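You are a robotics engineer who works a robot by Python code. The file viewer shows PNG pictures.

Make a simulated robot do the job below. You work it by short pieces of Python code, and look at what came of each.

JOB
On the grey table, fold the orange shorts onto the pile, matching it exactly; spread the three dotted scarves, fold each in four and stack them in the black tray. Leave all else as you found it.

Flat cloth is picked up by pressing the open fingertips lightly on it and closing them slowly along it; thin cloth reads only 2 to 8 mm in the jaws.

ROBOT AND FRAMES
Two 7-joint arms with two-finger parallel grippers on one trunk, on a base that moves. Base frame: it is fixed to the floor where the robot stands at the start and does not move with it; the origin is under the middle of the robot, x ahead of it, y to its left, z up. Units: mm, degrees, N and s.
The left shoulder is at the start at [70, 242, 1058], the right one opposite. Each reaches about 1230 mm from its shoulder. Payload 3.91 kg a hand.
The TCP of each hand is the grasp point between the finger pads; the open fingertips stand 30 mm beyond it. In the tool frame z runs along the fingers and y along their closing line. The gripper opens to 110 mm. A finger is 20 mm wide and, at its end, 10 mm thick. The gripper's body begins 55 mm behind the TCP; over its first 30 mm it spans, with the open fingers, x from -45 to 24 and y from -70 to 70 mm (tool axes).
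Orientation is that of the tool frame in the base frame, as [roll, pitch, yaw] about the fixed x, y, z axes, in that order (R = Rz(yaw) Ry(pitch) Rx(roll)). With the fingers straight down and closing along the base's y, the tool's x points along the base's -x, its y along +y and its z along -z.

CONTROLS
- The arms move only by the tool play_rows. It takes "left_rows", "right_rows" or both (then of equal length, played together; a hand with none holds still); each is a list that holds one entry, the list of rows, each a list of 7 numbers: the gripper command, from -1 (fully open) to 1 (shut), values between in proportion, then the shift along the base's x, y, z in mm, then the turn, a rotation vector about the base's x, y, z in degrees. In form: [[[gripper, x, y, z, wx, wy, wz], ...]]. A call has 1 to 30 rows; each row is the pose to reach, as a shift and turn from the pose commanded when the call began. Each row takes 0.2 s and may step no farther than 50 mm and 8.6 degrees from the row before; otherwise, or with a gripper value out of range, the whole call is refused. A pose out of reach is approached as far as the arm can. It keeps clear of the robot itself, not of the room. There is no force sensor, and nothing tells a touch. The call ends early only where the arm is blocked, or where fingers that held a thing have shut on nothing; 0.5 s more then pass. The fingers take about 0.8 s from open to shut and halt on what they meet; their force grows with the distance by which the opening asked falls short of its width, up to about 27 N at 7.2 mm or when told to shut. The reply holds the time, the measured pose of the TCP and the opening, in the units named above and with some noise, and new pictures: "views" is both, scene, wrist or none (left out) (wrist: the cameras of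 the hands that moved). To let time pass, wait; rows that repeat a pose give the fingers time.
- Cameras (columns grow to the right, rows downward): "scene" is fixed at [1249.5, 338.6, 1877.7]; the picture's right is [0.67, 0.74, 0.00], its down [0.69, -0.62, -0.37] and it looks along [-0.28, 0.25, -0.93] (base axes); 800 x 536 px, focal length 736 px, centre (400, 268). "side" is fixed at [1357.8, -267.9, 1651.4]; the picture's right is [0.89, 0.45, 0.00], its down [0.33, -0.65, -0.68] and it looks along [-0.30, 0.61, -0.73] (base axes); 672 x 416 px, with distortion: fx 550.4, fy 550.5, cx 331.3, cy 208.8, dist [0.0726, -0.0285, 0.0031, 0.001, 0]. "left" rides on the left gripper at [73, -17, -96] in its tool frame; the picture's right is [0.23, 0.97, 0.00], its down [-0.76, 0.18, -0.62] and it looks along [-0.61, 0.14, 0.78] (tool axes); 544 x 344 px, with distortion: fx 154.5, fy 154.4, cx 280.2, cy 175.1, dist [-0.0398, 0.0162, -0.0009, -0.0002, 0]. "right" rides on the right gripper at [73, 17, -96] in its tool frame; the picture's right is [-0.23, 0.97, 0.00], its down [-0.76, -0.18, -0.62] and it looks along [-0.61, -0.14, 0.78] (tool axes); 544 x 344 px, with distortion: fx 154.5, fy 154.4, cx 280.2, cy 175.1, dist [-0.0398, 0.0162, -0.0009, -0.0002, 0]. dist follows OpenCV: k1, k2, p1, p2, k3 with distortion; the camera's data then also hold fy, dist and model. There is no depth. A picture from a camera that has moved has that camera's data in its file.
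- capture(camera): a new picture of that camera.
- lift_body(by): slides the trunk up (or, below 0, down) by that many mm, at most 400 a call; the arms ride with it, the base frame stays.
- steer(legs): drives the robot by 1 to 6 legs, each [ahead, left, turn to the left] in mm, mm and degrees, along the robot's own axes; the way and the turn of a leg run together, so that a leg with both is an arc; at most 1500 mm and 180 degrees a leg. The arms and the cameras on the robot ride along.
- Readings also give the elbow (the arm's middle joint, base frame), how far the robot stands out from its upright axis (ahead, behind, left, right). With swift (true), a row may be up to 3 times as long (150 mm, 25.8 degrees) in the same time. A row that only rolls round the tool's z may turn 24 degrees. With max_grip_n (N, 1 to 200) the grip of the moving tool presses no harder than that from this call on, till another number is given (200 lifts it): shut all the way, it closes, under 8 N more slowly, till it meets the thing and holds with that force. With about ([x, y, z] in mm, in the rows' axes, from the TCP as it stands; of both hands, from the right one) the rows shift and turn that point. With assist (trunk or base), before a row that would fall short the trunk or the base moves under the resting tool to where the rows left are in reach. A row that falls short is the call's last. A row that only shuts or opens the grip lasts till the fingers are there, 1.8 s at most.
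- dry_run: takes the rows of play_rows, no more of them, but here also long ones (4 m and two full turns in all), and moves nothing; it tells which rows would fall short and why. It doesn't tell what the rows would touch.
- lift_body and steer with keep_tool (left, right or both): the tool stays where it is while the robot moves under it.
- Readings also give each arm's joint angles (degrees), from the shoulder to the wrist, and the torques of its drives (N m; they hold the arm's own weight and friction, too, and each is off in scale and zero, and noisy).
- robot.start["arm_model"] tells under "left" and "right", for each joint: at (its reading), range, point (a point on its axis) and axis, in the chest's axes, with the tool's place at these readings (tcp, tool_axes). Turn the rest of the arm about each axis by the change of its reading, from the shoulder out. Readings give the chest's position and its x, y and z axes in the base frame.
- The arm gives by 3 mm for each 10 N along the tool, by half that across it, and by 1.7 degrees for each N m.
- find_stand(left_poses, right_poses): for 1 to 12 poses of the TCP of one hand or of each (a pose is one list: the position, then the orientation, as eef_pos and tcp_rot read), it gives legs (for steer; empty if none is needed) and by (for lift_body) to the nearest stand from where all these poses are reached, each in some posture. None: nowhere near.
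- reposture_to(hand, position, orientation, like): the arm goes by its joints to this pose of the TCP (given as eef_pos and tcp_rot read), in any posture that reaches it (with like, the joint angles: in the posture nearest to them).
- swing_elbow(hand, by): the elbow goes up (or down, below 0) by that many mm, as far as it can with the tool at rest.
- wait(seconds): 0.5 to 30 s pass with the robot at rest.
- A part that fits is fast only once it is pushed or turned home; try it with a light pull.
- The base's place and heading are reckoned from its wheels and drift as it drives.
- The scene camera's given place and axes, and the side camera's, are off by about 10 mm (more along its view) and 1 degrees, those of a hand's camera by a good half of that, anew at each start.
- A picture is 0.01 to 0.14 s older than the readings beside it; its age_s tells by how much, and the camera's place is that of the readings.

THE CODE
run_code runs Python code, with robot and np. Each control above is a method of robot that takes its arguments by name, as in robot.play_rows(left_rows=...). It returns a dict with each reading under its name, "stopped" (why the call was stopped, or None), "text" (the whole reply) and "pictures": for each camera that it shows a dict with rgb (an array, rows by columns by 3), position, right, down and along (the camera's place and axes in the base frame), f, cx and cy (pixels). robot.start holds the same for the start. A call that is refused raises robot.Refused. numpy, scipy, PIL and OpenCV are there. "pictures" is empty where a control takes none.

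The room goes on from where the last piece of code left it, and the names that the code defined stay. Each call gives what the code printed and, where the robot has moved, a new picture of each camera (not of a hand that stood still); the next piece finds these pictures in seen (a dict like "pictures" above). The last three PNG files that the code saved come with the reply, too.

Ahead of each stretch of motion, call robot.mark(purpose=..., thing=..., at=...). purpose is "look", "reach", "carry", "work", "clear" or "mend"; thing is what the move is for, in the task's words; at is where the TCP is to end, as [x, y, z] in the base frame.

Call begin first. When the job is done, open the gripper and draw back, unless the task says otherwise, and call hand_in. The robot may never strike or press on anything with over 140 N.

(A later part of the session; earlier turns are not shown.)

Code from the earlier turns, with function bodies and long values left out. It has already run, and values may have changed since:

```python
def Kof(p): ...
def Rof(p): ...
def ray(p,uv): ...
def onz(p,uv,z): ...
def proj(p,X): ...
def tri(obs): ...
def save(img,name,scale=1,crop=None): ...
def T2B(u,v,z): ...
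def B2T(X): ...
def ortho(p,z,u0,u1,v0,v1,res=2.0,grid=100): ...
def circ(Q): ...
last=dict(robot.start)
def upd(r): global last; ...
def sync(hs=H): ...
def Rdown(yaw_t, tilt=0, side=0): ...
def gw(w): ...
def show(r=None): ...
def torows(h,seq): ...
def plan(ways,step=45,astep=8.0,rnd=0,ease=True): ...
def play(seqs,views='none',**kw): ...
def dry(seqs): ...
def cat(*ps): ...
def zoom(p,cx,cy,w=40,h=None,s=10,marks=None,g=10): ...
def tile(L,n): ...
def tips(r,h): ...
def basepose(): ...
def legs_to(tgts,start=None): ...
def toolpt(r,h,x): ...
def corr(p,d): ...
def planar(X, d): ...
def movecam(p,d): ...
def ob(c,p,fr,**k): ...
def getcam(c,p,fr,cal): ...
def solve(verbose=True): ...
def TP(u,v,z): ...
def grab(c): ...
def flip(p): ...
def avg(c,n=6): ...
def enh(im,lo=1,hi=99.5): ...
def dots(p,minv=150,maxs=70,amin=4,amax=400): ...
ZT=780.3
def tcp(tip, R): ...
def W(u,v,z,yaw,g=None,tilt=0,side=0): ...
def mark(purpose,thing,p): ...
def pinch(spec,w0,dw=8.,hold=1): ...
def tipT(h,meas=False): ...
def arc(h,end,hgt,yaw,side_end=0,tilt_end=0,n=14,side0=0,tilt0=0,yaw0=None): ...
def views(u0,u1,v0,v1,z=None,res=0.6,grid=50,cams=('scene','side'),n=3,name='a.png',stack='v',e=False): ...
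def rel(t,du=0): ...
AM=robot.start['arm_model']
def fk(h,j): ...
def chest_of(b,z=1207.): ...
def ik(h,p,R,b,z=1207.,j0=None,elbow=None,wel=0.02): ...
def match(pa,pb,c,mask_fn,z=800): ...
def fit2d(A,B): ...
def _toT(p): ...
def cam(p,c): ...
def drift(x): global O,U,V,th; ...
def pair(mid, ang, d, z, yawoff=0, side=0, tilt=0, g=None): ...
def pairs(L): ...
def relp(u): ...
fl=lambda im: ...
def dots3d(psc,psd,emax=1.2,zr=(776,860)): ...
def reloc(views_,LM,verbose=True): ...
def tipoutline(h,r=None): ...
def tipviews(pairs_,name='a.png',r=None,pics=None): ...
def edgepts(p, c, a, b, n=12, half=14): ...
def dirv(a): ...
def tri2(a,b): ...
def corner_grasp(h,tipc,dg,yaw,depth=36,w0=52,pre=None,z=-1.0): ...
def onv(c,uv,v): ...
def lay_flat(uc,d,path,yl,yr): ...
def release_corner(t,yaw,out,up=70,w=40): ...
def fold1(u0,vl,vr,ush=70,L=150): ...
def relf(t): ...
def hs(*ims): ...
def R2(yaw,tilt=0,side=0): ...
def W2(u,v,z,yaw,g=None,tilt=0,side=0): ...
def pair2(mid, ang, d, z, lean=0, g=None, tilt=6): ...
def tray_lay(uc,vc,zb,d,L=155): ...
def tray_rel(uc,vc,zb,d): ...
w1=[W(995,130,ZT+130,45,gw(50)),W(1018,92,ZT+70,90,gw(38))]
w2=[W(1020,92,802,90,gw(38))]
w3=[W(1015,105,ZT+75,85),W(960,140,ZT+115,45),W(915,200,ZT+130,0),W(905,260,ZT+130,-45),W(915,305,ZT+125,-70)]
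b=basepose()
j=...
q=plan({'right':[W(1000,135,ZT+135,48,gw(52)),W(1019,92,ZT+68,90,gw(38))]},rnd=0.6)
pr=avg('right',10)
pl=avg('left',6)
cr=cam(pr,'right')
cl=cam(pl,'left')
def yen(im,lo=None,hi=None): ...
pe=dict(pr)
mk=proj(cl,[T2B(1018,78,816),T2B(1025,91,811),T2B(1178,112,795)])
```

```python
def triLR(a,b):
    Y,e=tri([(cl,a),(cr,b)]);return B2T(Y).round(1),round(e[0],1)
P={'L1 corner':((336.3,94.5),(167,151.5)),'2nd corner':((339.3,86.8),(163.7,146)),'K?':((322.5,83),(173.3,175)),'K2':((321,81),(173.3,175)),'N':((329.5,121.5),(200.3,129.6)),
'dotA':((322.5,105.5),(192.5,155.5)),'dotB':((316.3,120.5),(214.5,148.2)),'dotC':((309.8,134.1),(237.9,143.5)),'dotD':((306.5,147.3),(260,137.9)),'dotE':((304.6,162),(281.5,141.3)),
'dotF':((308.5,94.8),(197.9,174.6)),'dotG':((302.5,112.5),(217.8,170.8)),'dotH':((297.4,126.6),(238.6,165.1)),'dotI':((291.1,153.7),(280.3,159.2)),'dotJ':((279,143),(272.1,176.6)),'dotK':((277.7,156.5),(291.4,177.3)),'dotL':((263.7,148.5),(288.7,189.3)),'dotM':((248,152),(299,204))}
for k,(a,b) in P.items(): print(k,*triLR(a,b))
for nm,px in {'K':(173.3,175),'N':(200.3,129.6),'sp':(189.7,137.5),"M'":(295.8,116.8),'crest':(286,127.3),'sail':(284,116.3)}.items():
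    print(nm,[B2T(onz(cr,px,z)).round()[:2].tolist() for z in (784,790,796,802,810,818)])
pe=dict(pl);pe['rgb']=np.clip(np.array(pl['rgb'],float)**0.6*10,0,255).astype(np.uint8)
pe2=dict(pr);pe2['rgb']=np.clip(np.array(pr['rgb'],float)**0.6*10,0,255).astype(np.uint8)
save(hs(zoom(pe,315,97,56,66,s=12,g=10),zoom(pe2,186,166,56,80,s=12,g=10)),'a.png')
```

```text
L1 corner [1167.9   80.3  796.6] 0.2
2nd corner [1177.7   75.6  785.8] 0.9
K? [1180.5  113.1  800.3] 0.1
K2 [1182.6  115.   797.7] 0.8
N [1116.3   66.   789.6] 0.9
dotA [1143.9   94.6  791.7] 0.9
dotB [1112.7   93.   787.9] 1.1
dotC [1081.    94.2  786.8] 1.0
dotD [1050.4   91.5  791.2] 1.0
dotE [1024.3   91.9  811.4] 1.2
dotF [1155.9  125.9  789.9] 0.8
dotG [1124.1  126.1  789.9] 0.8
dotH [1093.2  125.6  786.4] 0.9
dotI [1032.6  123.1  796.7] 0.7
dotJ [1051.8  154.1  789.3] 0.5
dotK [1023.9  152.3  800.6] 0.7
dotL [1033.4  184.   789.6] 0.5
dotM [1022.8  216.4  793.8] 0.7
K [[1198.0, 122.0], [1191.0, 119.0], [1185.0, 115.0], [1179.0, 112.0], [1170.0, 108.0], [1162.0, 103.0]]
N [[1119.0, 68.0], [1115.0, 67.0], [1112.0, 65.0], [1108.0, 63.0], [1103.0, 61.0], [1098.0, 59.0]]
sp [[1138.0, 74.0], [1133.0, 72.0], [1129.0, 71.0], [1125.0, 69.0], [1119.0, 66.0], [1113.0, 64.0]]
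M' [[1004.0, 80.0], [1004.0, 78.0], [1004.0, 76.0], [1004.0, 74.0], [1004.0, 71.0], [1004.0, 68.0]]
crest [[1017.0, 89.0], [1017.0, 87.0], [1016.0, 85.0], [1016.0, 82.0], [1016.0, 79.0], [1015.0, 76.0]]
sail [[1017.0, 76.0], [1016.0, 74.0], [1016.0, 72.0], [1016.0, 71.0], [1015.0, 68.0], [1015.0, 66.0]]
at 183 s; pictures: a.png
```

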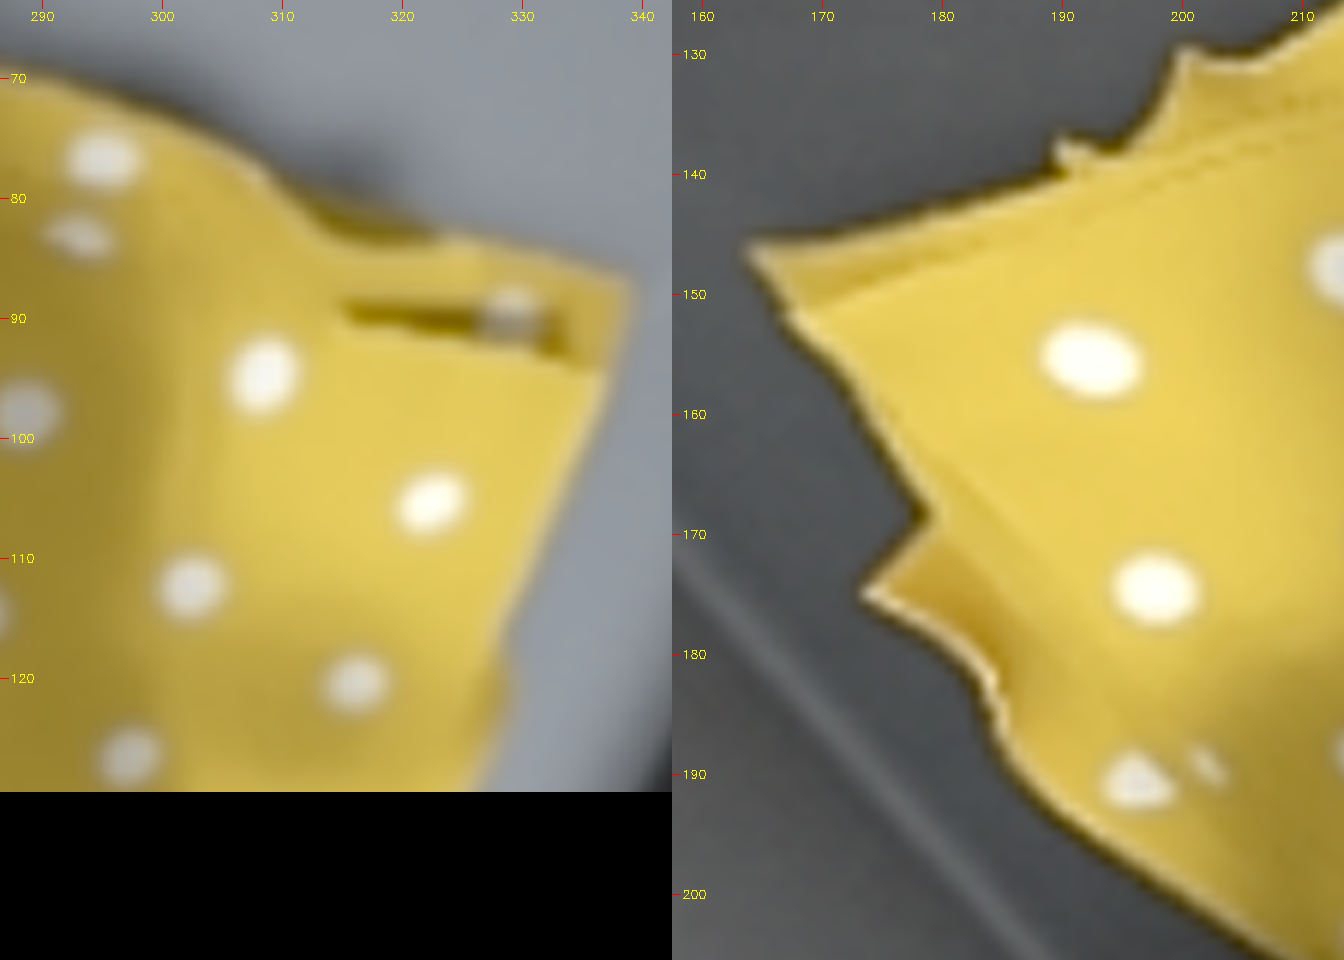

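```python
for k,(a,b) in {'L2 dot':((295.1,76.8),(196.3,190.7)),'L1 edge dot':((293.6,83.2),(202.4,189.0))}.items(): print(k,*triLR(a,b))
# silhouette of the +u edge: intersect the two views
Ls=np.array([(270,69.3),(280,69.2),(288,69.6),(295,71.5),(302,74.5),(308,77.5),(313,79.5),(318,81),(323,83)],float)
Li=np.c_[np.interp(np.linspace(0,8,161),range(9),Ls[:,0]),np.interp(np.linspace(0,8,161),range(9),Ls[:,1])]
for b in [(173.3,175),(178,177.5),(182.5,180.5),(184,184),(185,188),(189,192.5),(194,196),(200,199.5),(206,204)]:
    o=[tri([(cl,a),(cr,b)]) for a in Li];i=int(np.argmin([x[1][0] for x in o]));print(b,Li[i].round(1),B2T(o[i][0]).round(1),round(o[i][1][0],2))
q=plan({'left':[W(1160,160,ZT+135,-225,gw(62)),W(1168,135,ZT+72,-270,gw(46))],'right':[W(1000,88,ZT+74,84),W(985,84,ZT+78,78)]},rnd=0.6)
dry(q)
b=basepose();print(ik('left',*W(1168,131,790,-270)[:2],b,z=last['chest position'][2]))
```

```text
L2 dot [1177.4  156.   788.5] 0.2
L1 edge dot [1167.4  155.6  786.9] 0.7
(173.3, 175) [322.5  82.8] [1180.7  113.2  800.1] 0.03
(178, 177.5) [317.5  80.8] [1180.9  120.8  796.4] 0.03
(182.5, 180.5) [312.2  79.2] [1180.9  129.   793.5] 0.04
(184, 184) [309.2  78. ] [1181.7  134.8  794.7] 0.03
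(185, 188) [306.2  76.6] [1182.9  140.9  796.7] 0.08
(189, 192.5) [299.6  73.4] [1184.5  152.1  794.9] 0.01
(194, 196) [291.8  70.6] [1185.   163.9  791.2] 0.03
(200, 199.5) [283.2  69.4] [1183.4  176.6  787.7] 0.06
(206, 204) [274.   69.3] [1180.5  190.2  786.5] 0.04
dry: left hand would fall short: row 12, 13 (row 12: joint 7 at its end (1 is at the shoulder); short by 12.0 mm and 8.0 degrees; another posture of the arm reaches the last pose; with assist the robot looks for a place from which the rows are in reach)
(array([  75.7,   14.6, -106.9,   42.7,   90. ,  -62.9, -172. ]), np.float64(52.89237870456467), array([1097.1,  623.7, 1217.4]))
at 183 s; pictures: scene, side
```

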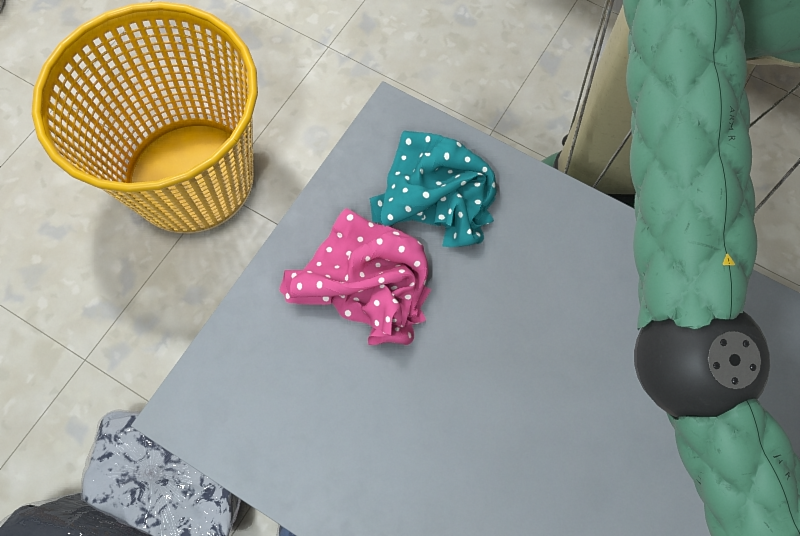

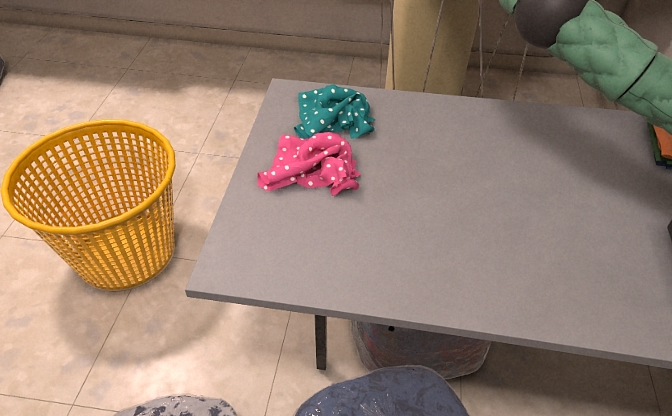

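```python
q=plan({'left':[W(1160,165,ZT+125,-218,gw(60)),W(1170,140,ZT+50,-253,gw(36))],'right':[W(1000,88,ZT+72,85),W(985,84,ZT+74,80)]},rnd=0.6)
if dry(q):
    mark('mend','yellow scarf',q['left'][-1][0])
    r=play(q);show()
    pl0,cl0,pr0,cr0=pl,cl,pr,cr
    pl=avg('left',8);cl=cam(pl,'left');pr=avg('right',6);cr=cam(pr,'right')
    mk=proj(cl,[T2B(1180.7,113.2,800),T2B(1116,66,790),T2B(1168,80,796.6),T2B(1177.7,75.6,785.8),T2B(1183,141,796.7)]);print(mk)
    save(pl,'a.png',2.4)
    pe=dict(pl);pe['rgb']=np.clip(np.array(pl['rgb'],float)**0.7*5.8,0,255).astype(np.uint8)
    save(zoom(pe,mk[0][0]+25,mk[0][1]-5,130,130,s=9,marks=mk,g=10),'b.png')
```

```text
dry: every row is in reach
stopped: None clock 186.8 base [516.9 971. ] -61.2 out [1140.0, 270.0, 430.0, 380.0] chest z 1358.2
  left T [1172.3  140.6  859.8] rot [179.8, 0.3, -56.8] w 35.2 elbowT [1098.6  624.4 1215. ] j [74.7, 14.8, -95.4, 38.7, 87.7, -72.2, -166.8] err [ 2.1  1.2 -0.5]
  right T [987.4  85.3 883. ] rot [179.7, 0.0, -83.5] w 39.2 elbowT [ 553.1  310.1 1235. ] j [77.5, 8.3, -100.2, 46.3, 88.6, -72.5, -102.0] err [ 1.9  1.9 -1.3]
[[285.3 112.2]
 [363.9 100.5]
 [315.8  85.8]
 [308.2  73.4]
 [270.3 132.9]]
at 187 s; pictures: scene, right, left, side, a.png, b.png
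```

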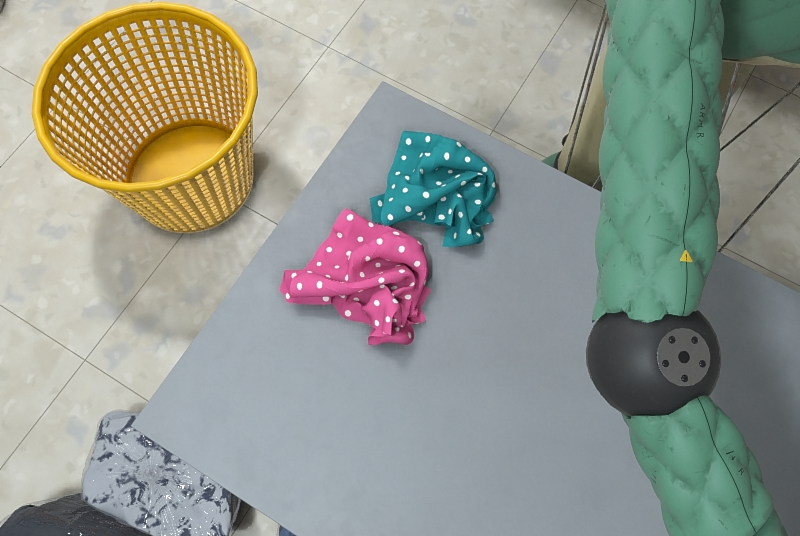

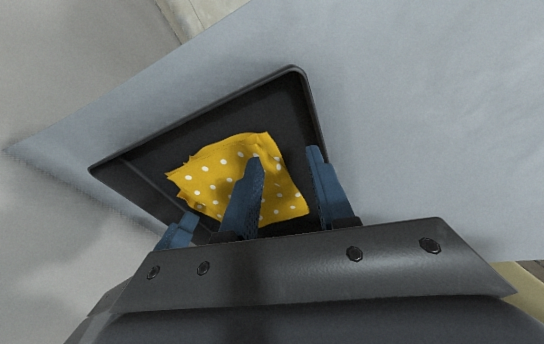

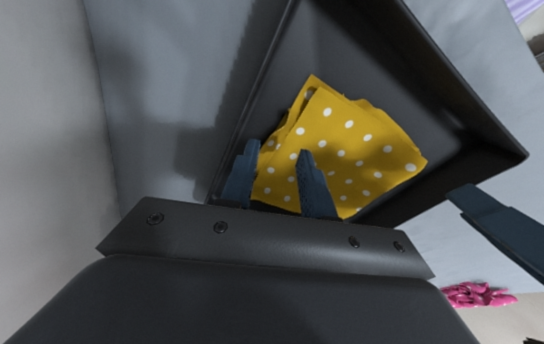

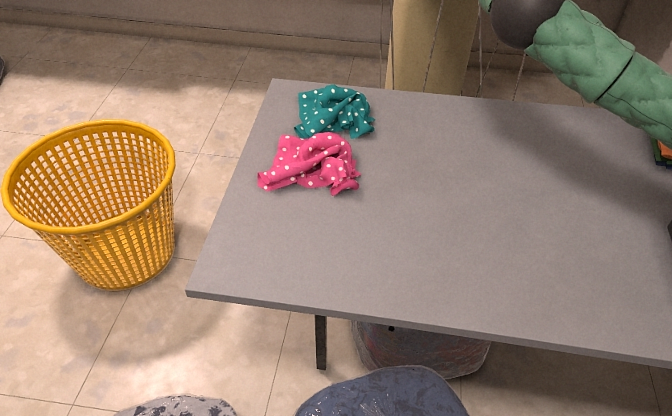

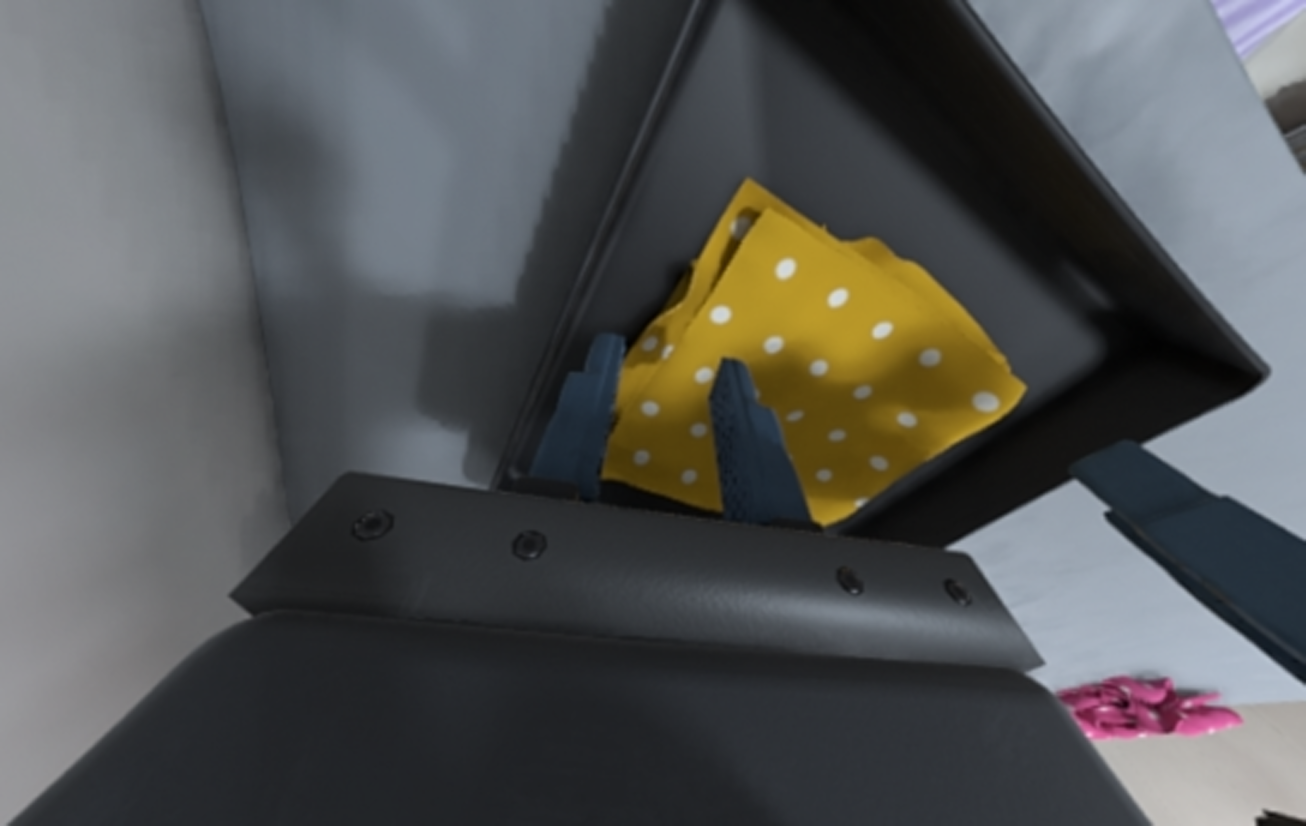

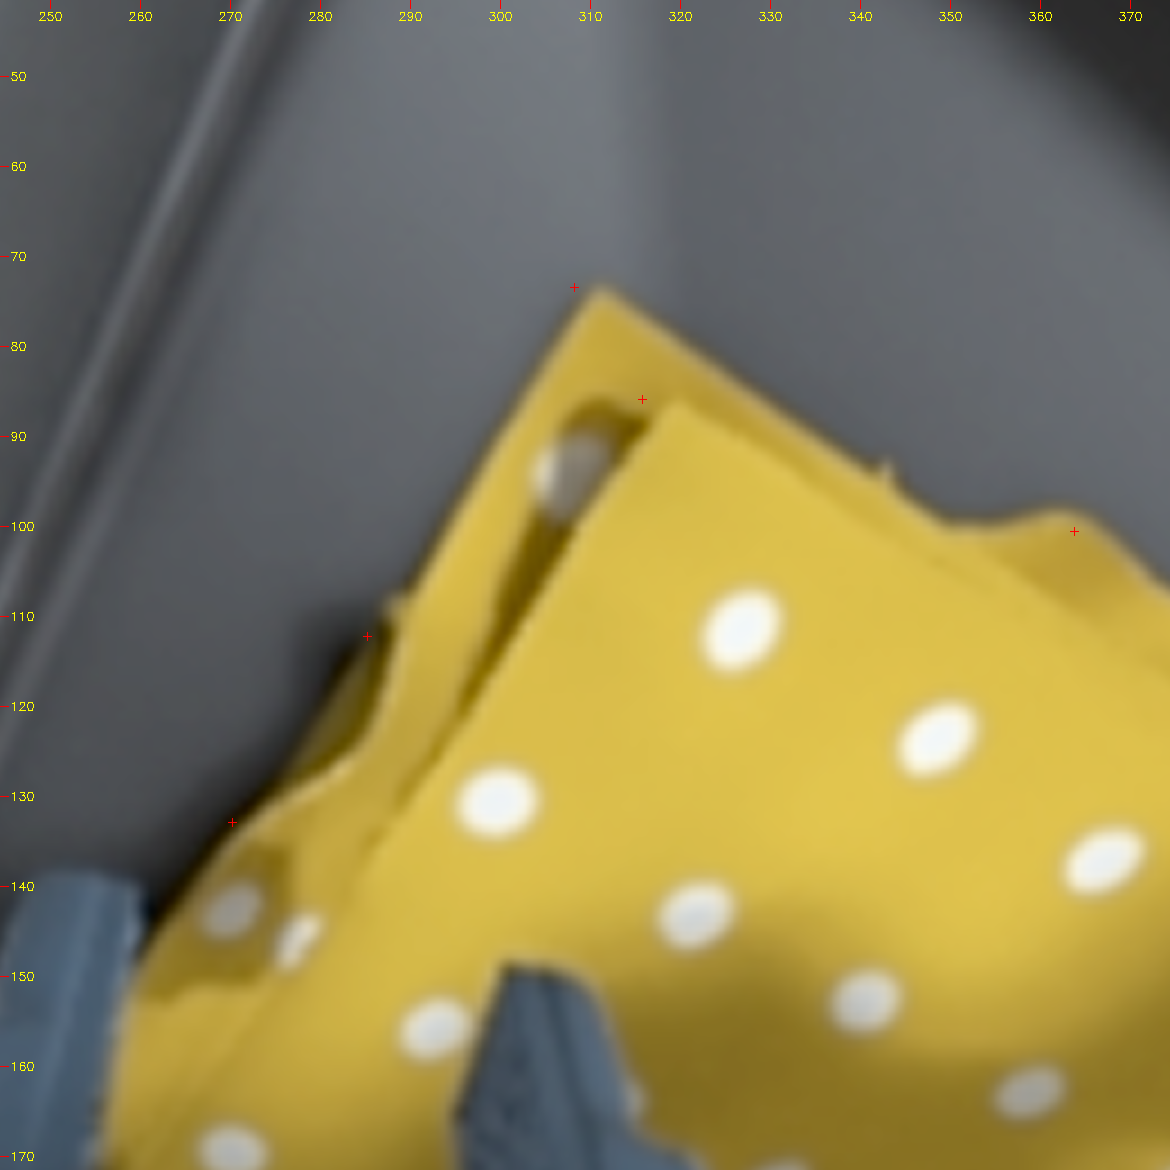

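```python
def fingers(w_,wd):
    p,R,_=w_;return [B2T(p+R.apply([0,s*wd/2,30])).round(1) for s in(-1,1)]
for s in(3,-3): print(s,fingers(W(1172.3,139,788.5,-253,None,0,s),35))
sgn=3 if max(fingers(W(1172.3,139,788.5,-253,None,0,3),35),key=lambda a:a[0])[2]>788.5 else -3
q=plan({'left':[W(1172.5,139,800,-253,None,0,sgn),W(1172.5,139,788.5,-253,None,0,sgn)]},step=[25,8])
mark('mend','yellow scarf',q['left'][-1][0])
r=play(q);show();print(tipT('left',True))
pl=avg('left',6);cl=cam(pl,'left')
pe=dict(pl);pe['rgb']=np.clip(np.array(pl['rgb'],float)**0.7*5.8,0,255).astype(np.uint8)
save(zoom(pe,300,130,170,130,s=7,g=10),'b.png')
```

```text
3 [array([1189. ,  144.1,  787.6]), array([1155.6,  133.9,  789.4])]
-3 [array([1189. ,  144.1,  789.4]), array([1155.6,  133.9,  787.6])]
stopped: None clock 187.8 base [516.9 971. ] -61.2 out [1140.0, 270.0, 400.0, 380.0] chest z 1358.2
  left T [1173.7  141.4  821.5] rot [-177.1, 0.3, -56.8] w 35.2 elbowT [1074.6  613.7 1194. ] j [72.6, 12.0, -96.2, 33.8, 85.1, -70.6, -167.6] err [1.8 3.5 3. ]
  right T [987.5  85.  883.9] rot [179.7, 0.0, -83.5] w 39.2 elbowT [ 553.1  310.1 1236. ] j [77.5, 8.3, -100.2, 46.3, 88.6, -72.5, -102.0] err [ 2.1  1.7 -0.4]
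[1175.1  142.   791.5]
at 188 s; pictures: scene, left, side, b.png
```

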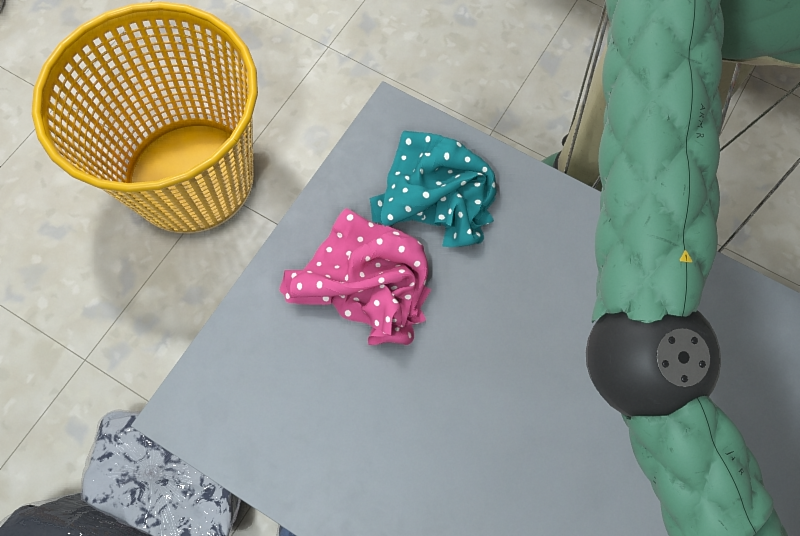

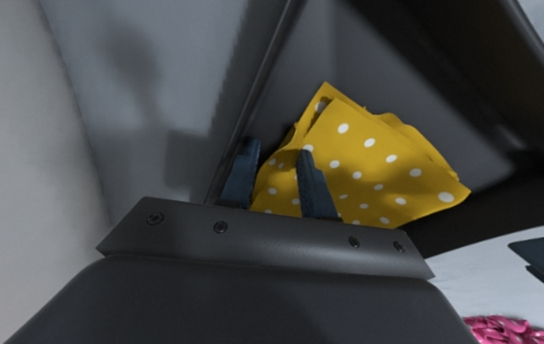

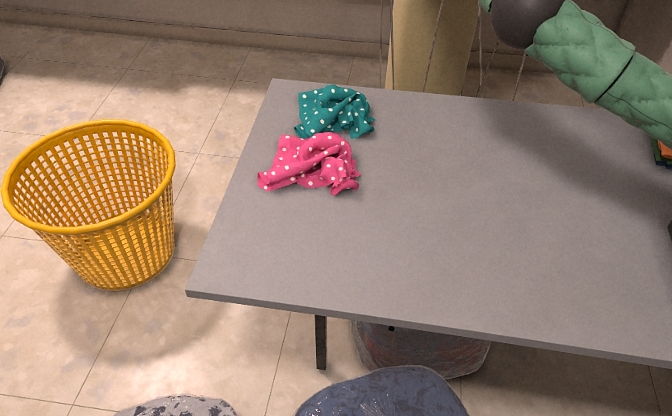

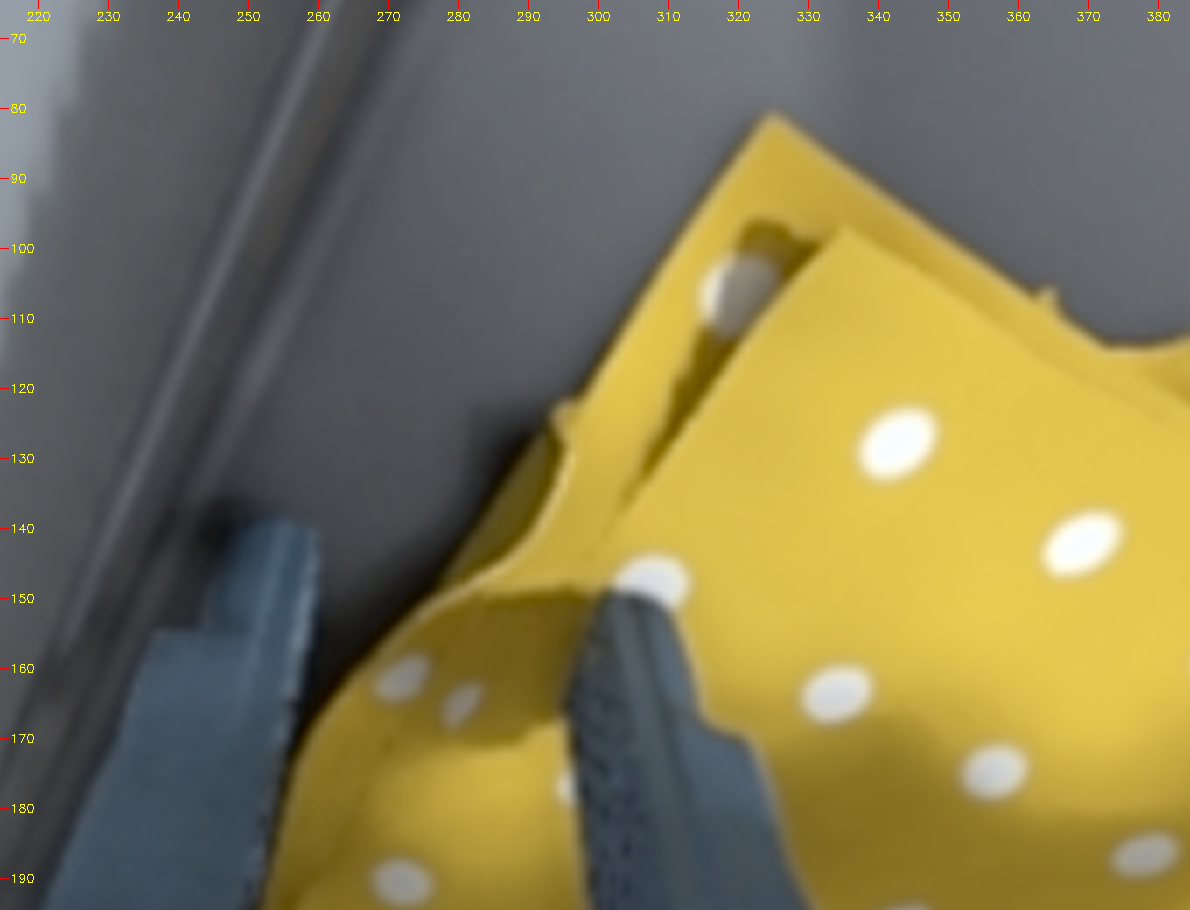

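```python
rs=[robot.capture(camera='left') for _ in range(5)]
print([k for k in rs[0].keys()])
for x in rs:
    if 'left_eef_pos' in x: print(B2T(toolpt(x,'left',[0,0,30])).round(1),x['left_tcp_rot'],[x[k] for k in x if 'left' in k and 'torq' in k])
print([last[k] for k in last if 'left' in k and 'torq' in k])
pr=avg('right',6);cr=cam(pr,'right')
mk=proj(cr,[T2B(1158,137,790),T2B(1180.7,113.2,800)]);print(mk)
pe=dict(pr);pe['rgb']=np.clip(np.array(pr['rgb'],float)**0.7*5.8,0,255).astype(np.uint8)
save(zoom(pe,mk[0][0],mk[0][1]-5,90,80,s=11,marks=mk,g=10),'b.png')
```

```text
['stopped', 'text', 'taken', 'pictures']
[[56.33, 1.15, 11.19, -0.72, -0.08, -0.14, -0.08]]
[[200.4 196.5]
 [176.6 195.2]]
at 188 s; pictures: b.png
```

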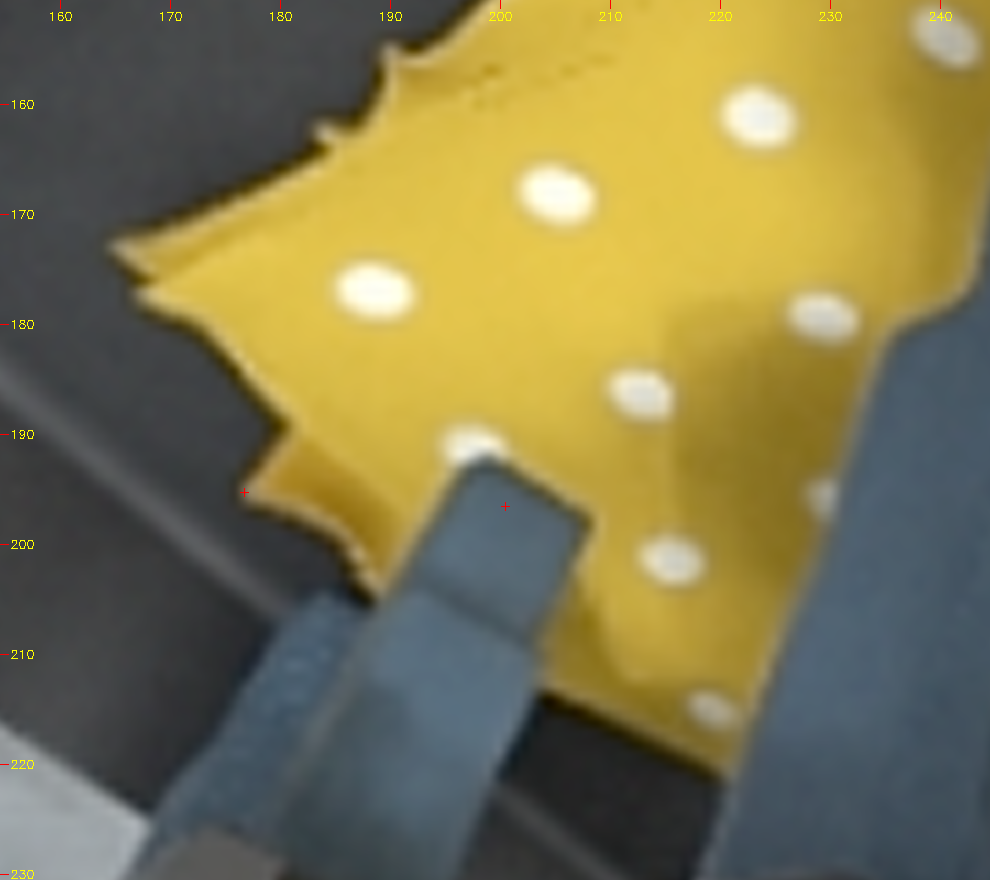

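```python
ws=[32,27,22,17,13]
d_=dirv(197);c0=np.array([1172.5,139.])
rows=[W(*(c0+d_*(35-w)/2),788.3,-253,gw(w)) for w in ws]+[W(*(c0+d_*13.5),788.6,-253,1.0)]*2
mark('mend','yellow scarf',rows[-1][0])
r=play({'left':rows});show();print(tipT('left',True))
def both(nm='b.png'):
    global pl,cl,pr,cr
    pl=avg('left',5);cl=cam(pl,'left');pr=avg('right',5);cr=cam(pr,'right')
    t=T2B(*tipT('left',True));a=proj(cl,[t])[0];b=proj(cr,[t])[0]
    g=lambda p:np.clip(np.array(p['rgb'],float)**0.7*5.8,0,255).astype(np.uint8)
    save(hs(zoom(g(pl),a[0]+35,a[1]-25,190,170,s=4.6,g=20),zoom(g(pr),b[0]+10,b[1]-20,110,130,s=6,g=20)),nm)
both()
```

```text
stopped: None clock 189.7 base [516.9 971. ] -61.3 out [1140.0, 270.0, 400.0, 380.0] chest z 1358.0
  left T [1161.8  137.8  821.9] rot [-179.7, 0.1, -56.2] w 1.6 elbowT [1075.3  612.4 1198. ] j [73.1, 12.0, -97.9, 34.4, 89.2, -69.4, -167.4] err [1.4 3.3 3.3]
  right T [987.5  84.7 883.7] rot [179.7, 0.1, -83.5] w 39.2 elbowT [ 553.1  310.1 1235. ] j [77.5, 8.3, -100.2, 46.2, 88.7, -72.6, -102.1] err [ 2.1  1.4 -0.6]
[1162.   137.9  791.9]
at 190 s; pictures: scene, left, side, b.png
```

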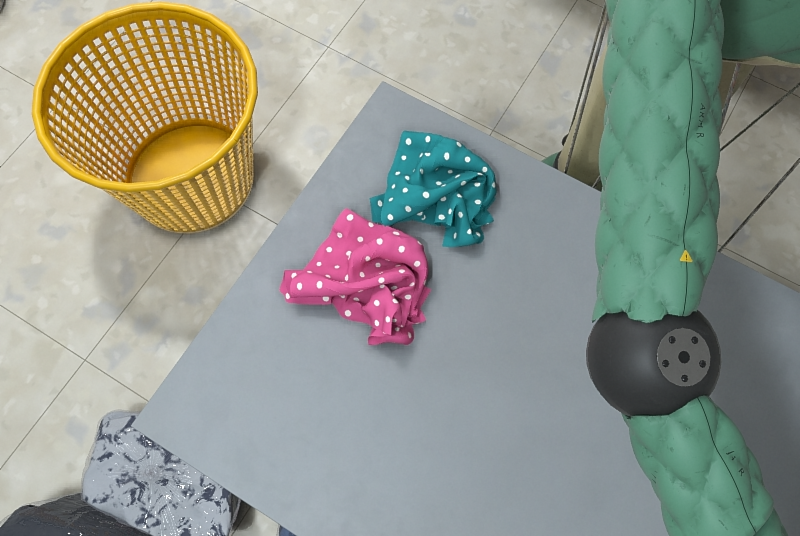

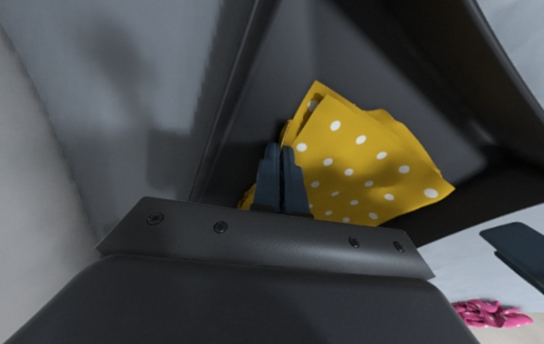

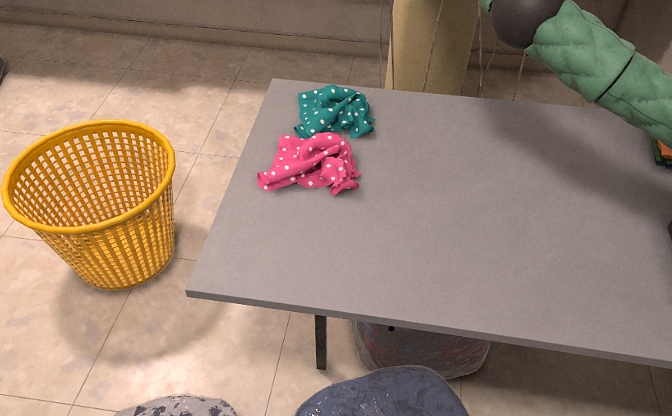

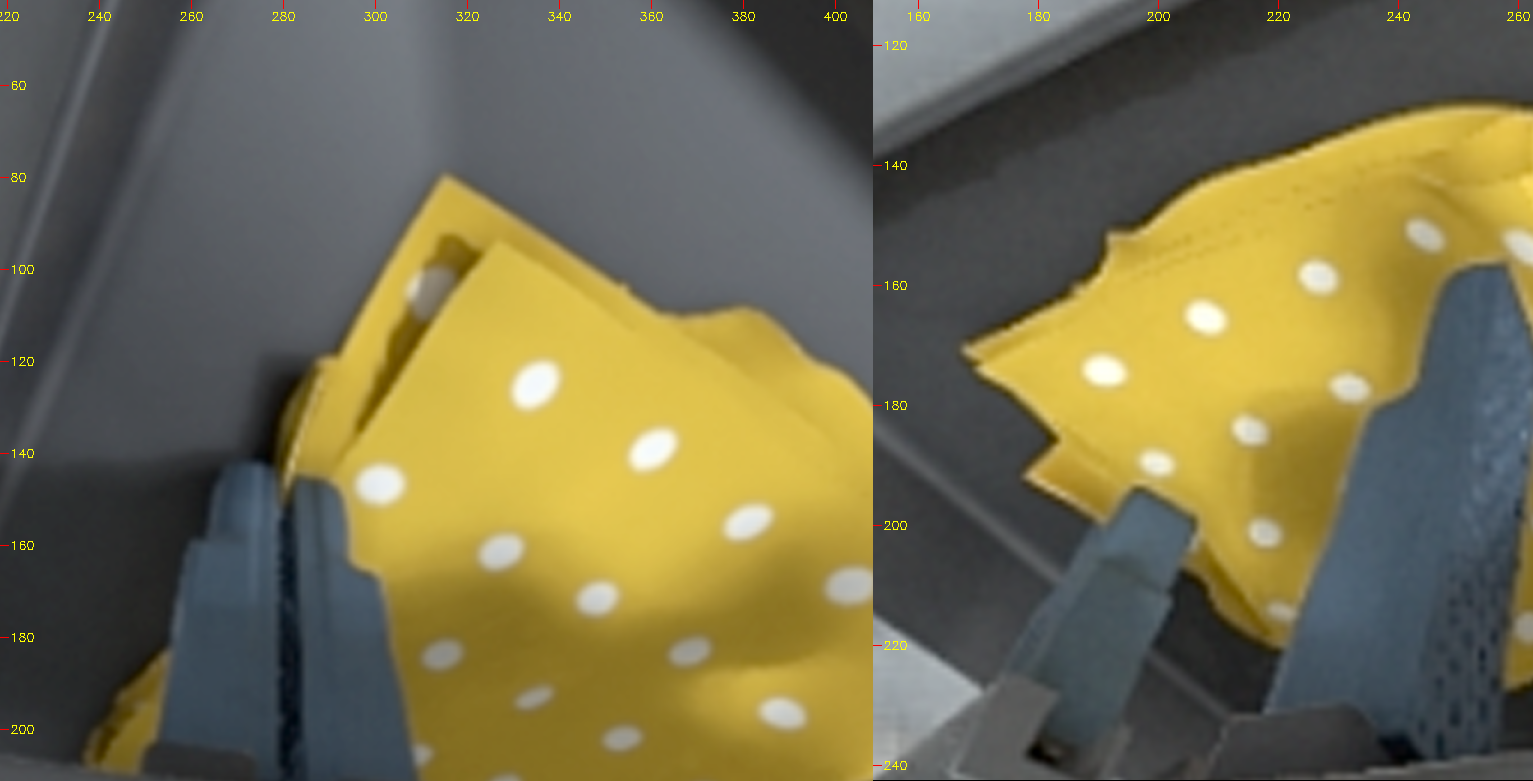

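```python
q=plan({'left':[W(1159,136,815,-253),W(1156,141,852,-253)]},step=18)
mark('mend','yellow scarf',q['left'][-1][0])
r=play(q);show();print(tipT('left',True));both()
```

```text
stopped: None clock 191.0 base [516.9 971. ] -61.3 out [1140.0, 270.0, 450.0, 380.0] chest z 1358.0
  left T [1158.9  143.2  884.5] rot [-179.8, 0.2, -56.7] w 1.6 elbowT [1114.7  633.2 1232. ] j [76.5, 16.8, -96.6, 44.6, 87.7, -73.1, -162.8] err [2.2 2.9 2.5]
  right T [987.6  84.8 883.7] rot [179.7, 0.0, -83.5] w 39.2 elbowT [ 553.1  310.1 1235. ] j [77.5, 8.3, -100.2, 46.2, 88.7, -72.6, -102.1] err [ 2.2  1.5 -0.6]
[1159.   143.3  854.5]
at 191 s; pictures: scene, left, side, b.png
```

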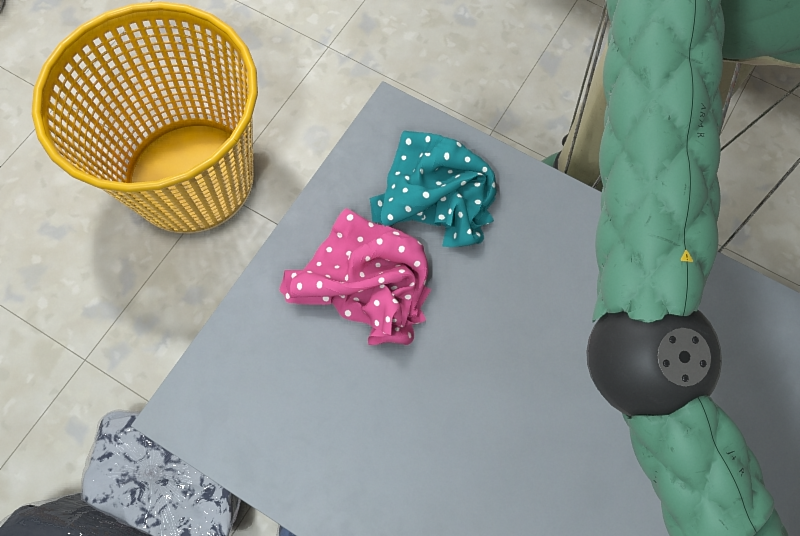

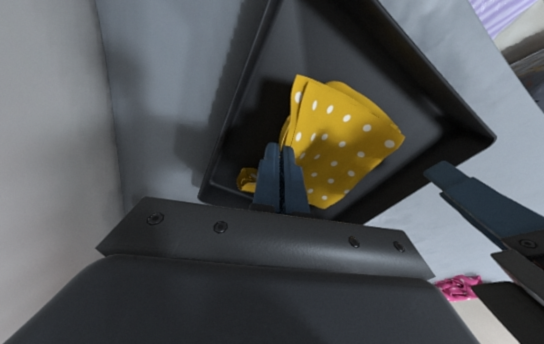

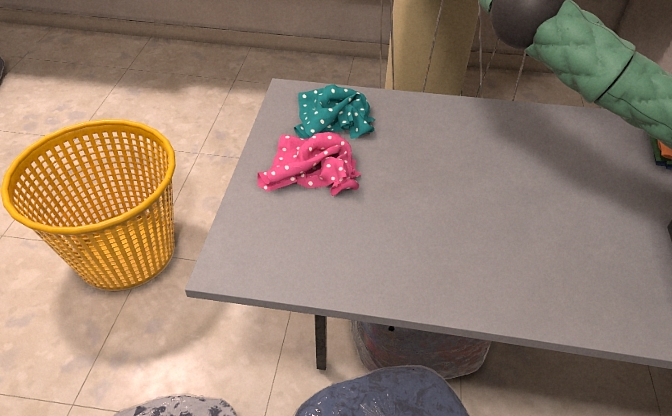

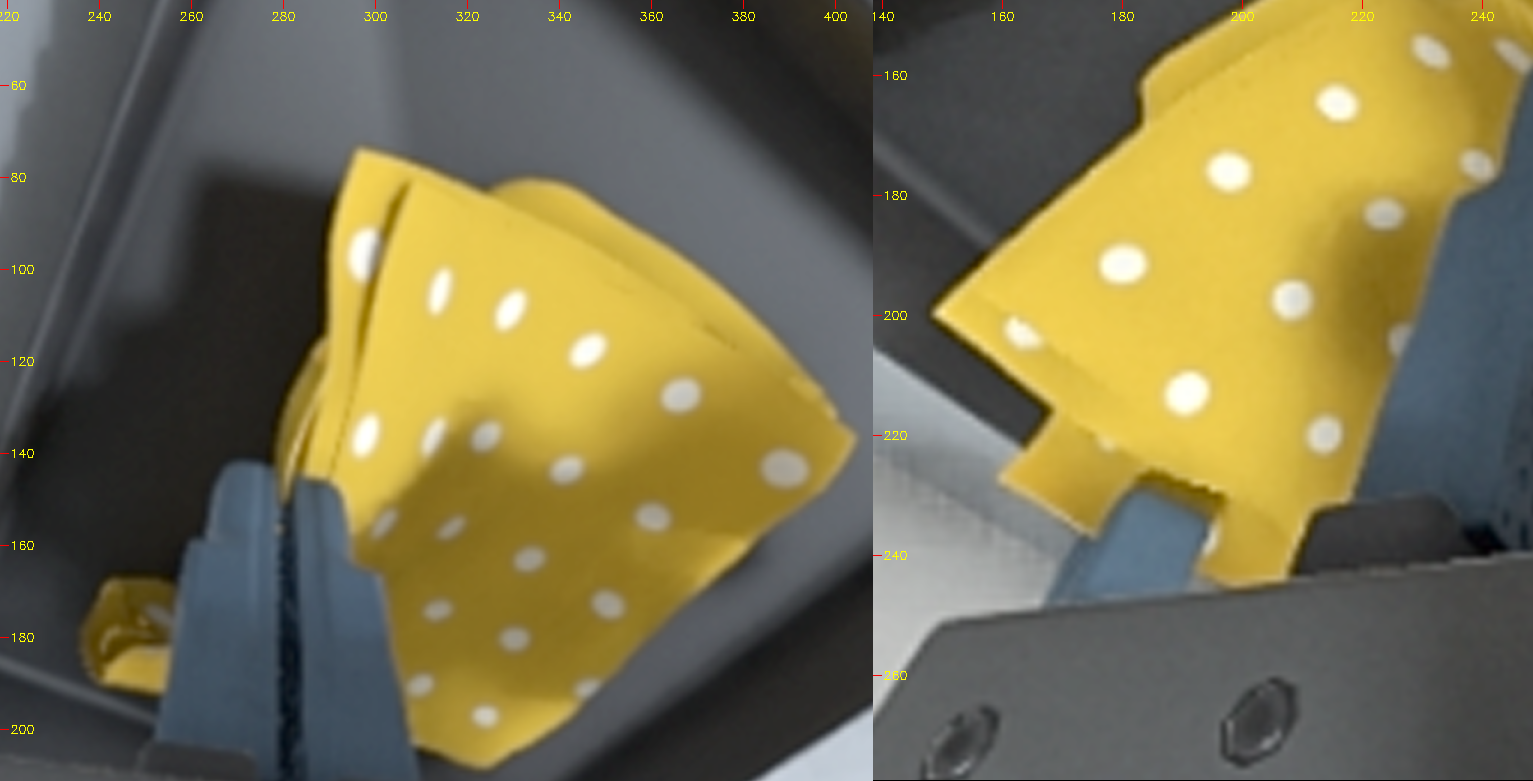

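```python
pl=avg('left',10);cl=cam(pl,'left');pr=avg('right',10);cr=cam(pr,'right')
Dl,Dr=dots(pl)[:,:2],dots(pr)[:,:2]
for a in Dl:
    c=[]
    for b in Dr:
        Y,e=tri([(cl,a),(cr,b)])
        if e[0]<1.8 and 783<Y[2]<870: c.append((B2T(Y).round(),round(e[0],1)))
    print(a.round(),c)
print('L2 corner',triLR((296.5,73.7),(148.5,200)),'L1 corner',triLR((308,80.5),(154.5,195)))
print('K',[triLR(a,(159.7,227.3)) for a in [(289,116),(290,122),(292,112)]])
g=lambda p,gm=0.5,k=17:np.clip(np.array(p['rgb'],float)**gm*k,0,255).astype(np.uint8)
save(hs(zoom(g(pl),275,135,90,130,s=9,g=10),zoom(g(pr),175,200,70,110,s=10,g=10)),'a.png')
```

```text
[298.  97.] [(array([1167.,   98.,  833.]), np.float64(0.7))]
[314. 105.] [(array([1135.,  102.,  786.]), np.float64(0.8)), (array([1146.,   98.,  819.]), np.float64(0.7)), (array([1153.,   94.,  842.]), np.float64(0.6))]
[330. 109.] [(array([1122.,   95.,  800.]), np.float64(1.0)), (array([1134.,   92.,  829.]), np.float64(0.8)), (array([1142.,   89.,  849.]), np.float64(0.4))]
[346. 118.] [(array([1093.,   93.,  790.]), np.float64(0.9)), (array([1107.,   89.,  815.]), np.float64(0.9)), (array([1120.,   88.,  840.]), np.float64(0.8)), (array([1130.,   86.,  857.]), np.float64(1.7))]
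[367. 128.] [(array([1063.,   89.,  793.]), np.float64(0.8)), (array([1077.,   86.,  812.]), np.float64(1.0))]
[298. 136.] [(array([1135.,  137.,  801.]), np.float64(1.3)), (array([1146.,  128.,  834.]), np.float64(0.4))]
[313. 137.] [(array([1123.,  127.,  812.]), np.float64(0.5))]
[324. 136.] [(array([1102.,  125.,  792.]), np.float64(0.8))]
[342. 144.] [(array([1087.,  116.,  811.]), np.float64(1.0)), (array([1101.,  112.,  834.]), np.float64(0.5)), (array([1115.,  108.,  856.]), np.float64(1.7))]
[389. 143.] []
[361. 154.] [(array([1101.,  102.,  867.]), np.float64(0.8))]
[302. 155.] []
[317. 156.] []
[334. 163.] []
[351. 173.] [(array([1090.,  124.,  863.]), np.float64(0.3))]
[314. 174.] []
[330. 180.] [(array([1041.,  181.,  790.]), np.float64(0.6))]
[310. 190.] [(array([1059.,  213.,  794.]), np.float64(0.2))]
[324. 197.] [(array([1029.,  213.,  796.]), np.float64(0.0))]
[462. 280.] []
[453. 288.] []
L2 corner (array([1177.3,   84.1,  834.8]), np.float64(1.0)) L1 corner (array([1166.1,   82.7,  831.8]), np.float64(0.3))
K [(array([1169.3,  111.2,  859.3]), np.float64(2.7)), (array([1167.1,  112.4,  860.7]), np.float64(0.7)), (array([1168.4,  109. ,  859.7]), np.float64(4.4))]
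at 191 s; pictures: a.png
```

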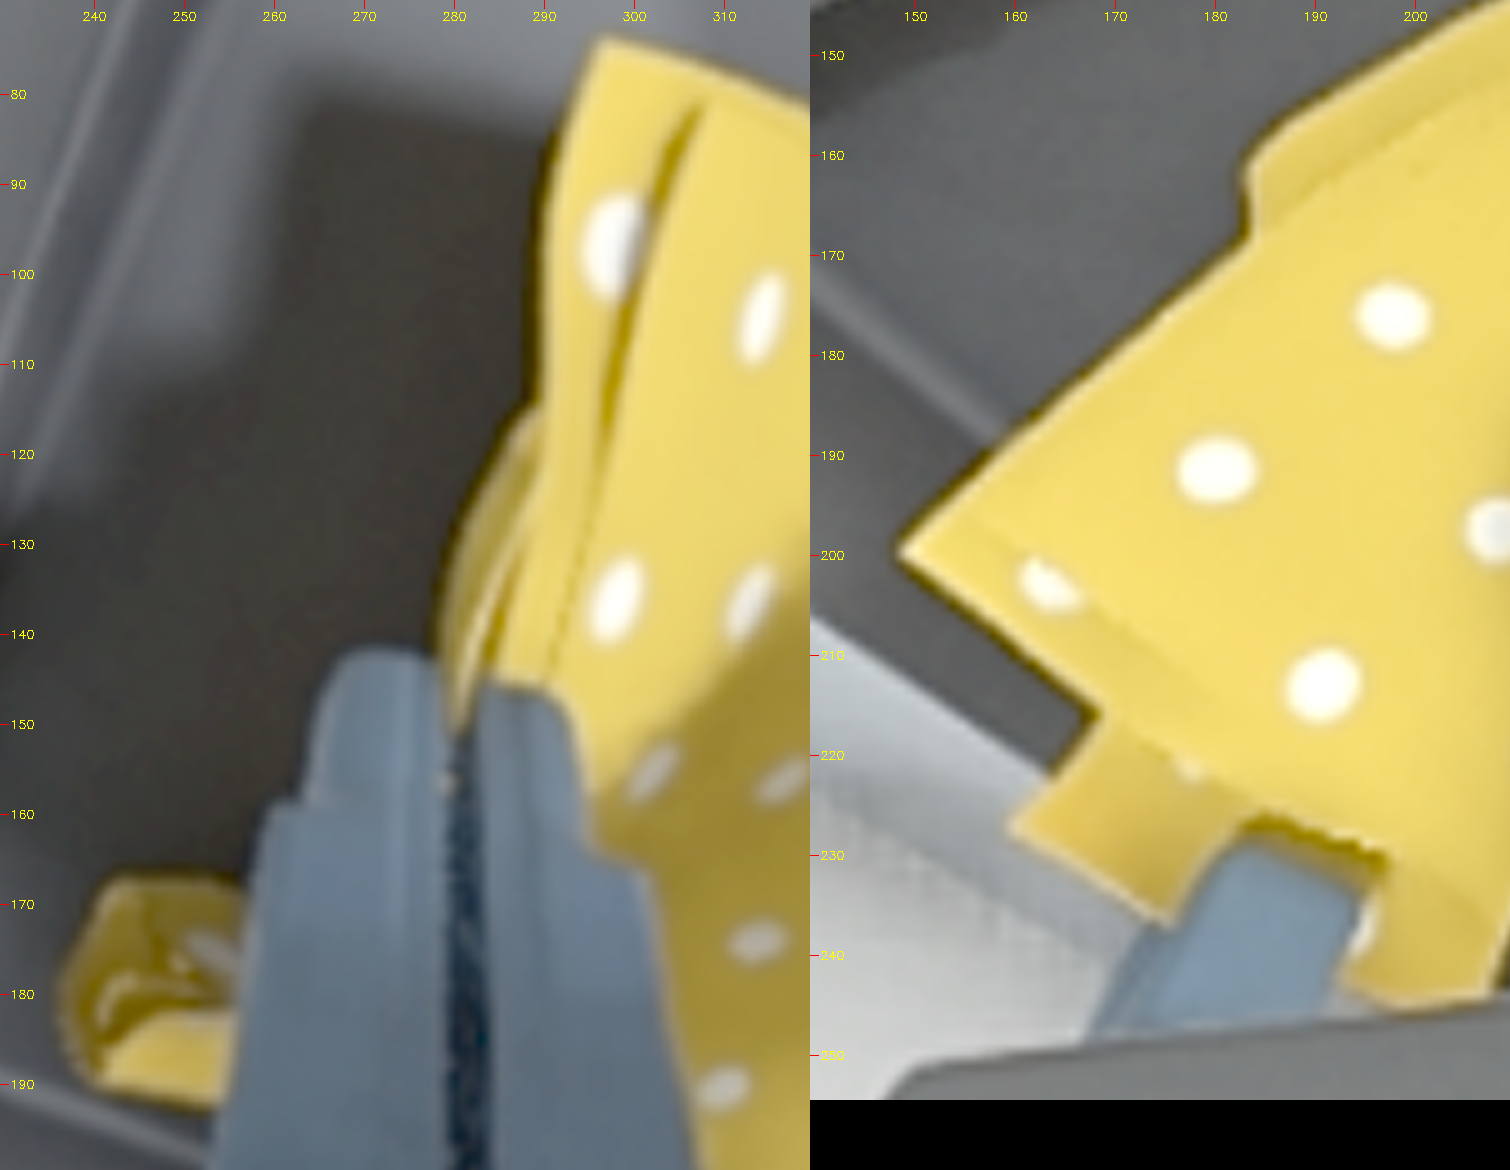

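```python
q1=plan({'left':[W(1163,136,815,-253),W(1168,136,795,-253)]},step=22)
mark('mend','yellow scarf',q1['left'][-1][0])
r=play(q1)
r=play({'left':[W(1174,138,795,-253,gw(18)),W(1176,138.5,797,-253,gw(24))]})
hl,hr=pair2((1083,238),0,132,ZT+70,15,gw(44))
q2=plan({'left':[W(1176,140,ZT+55,-250,gw(28)),W(1165,190,ZT+78,-215,gw(38),3,7),hl],'right':[W(990,110,ZT+80,66),W(1000,180,ZT+80,32,None,3,-7),hr]},rnd=0.6)
dry(q2)
mark('mend','yellow scarf',q2['left'][-1][0])
r=play(q2);show()
pl=avg('left',6);cl=cam(pl,'left');pr=avg('right',6);cr=cam(pr,'right')
save(np.vstack([zoom(pl,290,140,260,150,s=4.6,g=20),zoom(pr,270,140,260,150,s=4.6,g=20)]),'a.png')
save(hs(ortho(cl,ZT+12,960,1230,40,300,0.4,50),ortho(cr,ZT+12,960,1230,40,300,0.4,50)),'c.png')
```

```text
dry: every row is in reach
stopped: None clock 197.4 base [516.9 971. ] -61.2 out [990.0, 270.0, 620.0, 410.0] chest z 1358.3
  left T [1153.7  248.9  886.8] rot [165.0, 5.8, 15.1] w 43.6 elbowT [1229.6  779.8 1234. ] j [74.5, 36.5, -95.4, 75.5, 83.9, -56.7, -79.5] err [0.6 3.5 7.7]
  right T [1016.7  247.   878.7] rot [-164.8, 5.8, -162.1] w 43.2 elbowT [ 517.3  294.6 1241. ] j [78.2, 12.3, -104.7, 76.7, 64.7, -66.8, 11.5] err [ 2.3  2.  -0.4]
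at 197 s; pictures: scene, right, left, side, a.png, c.png
```

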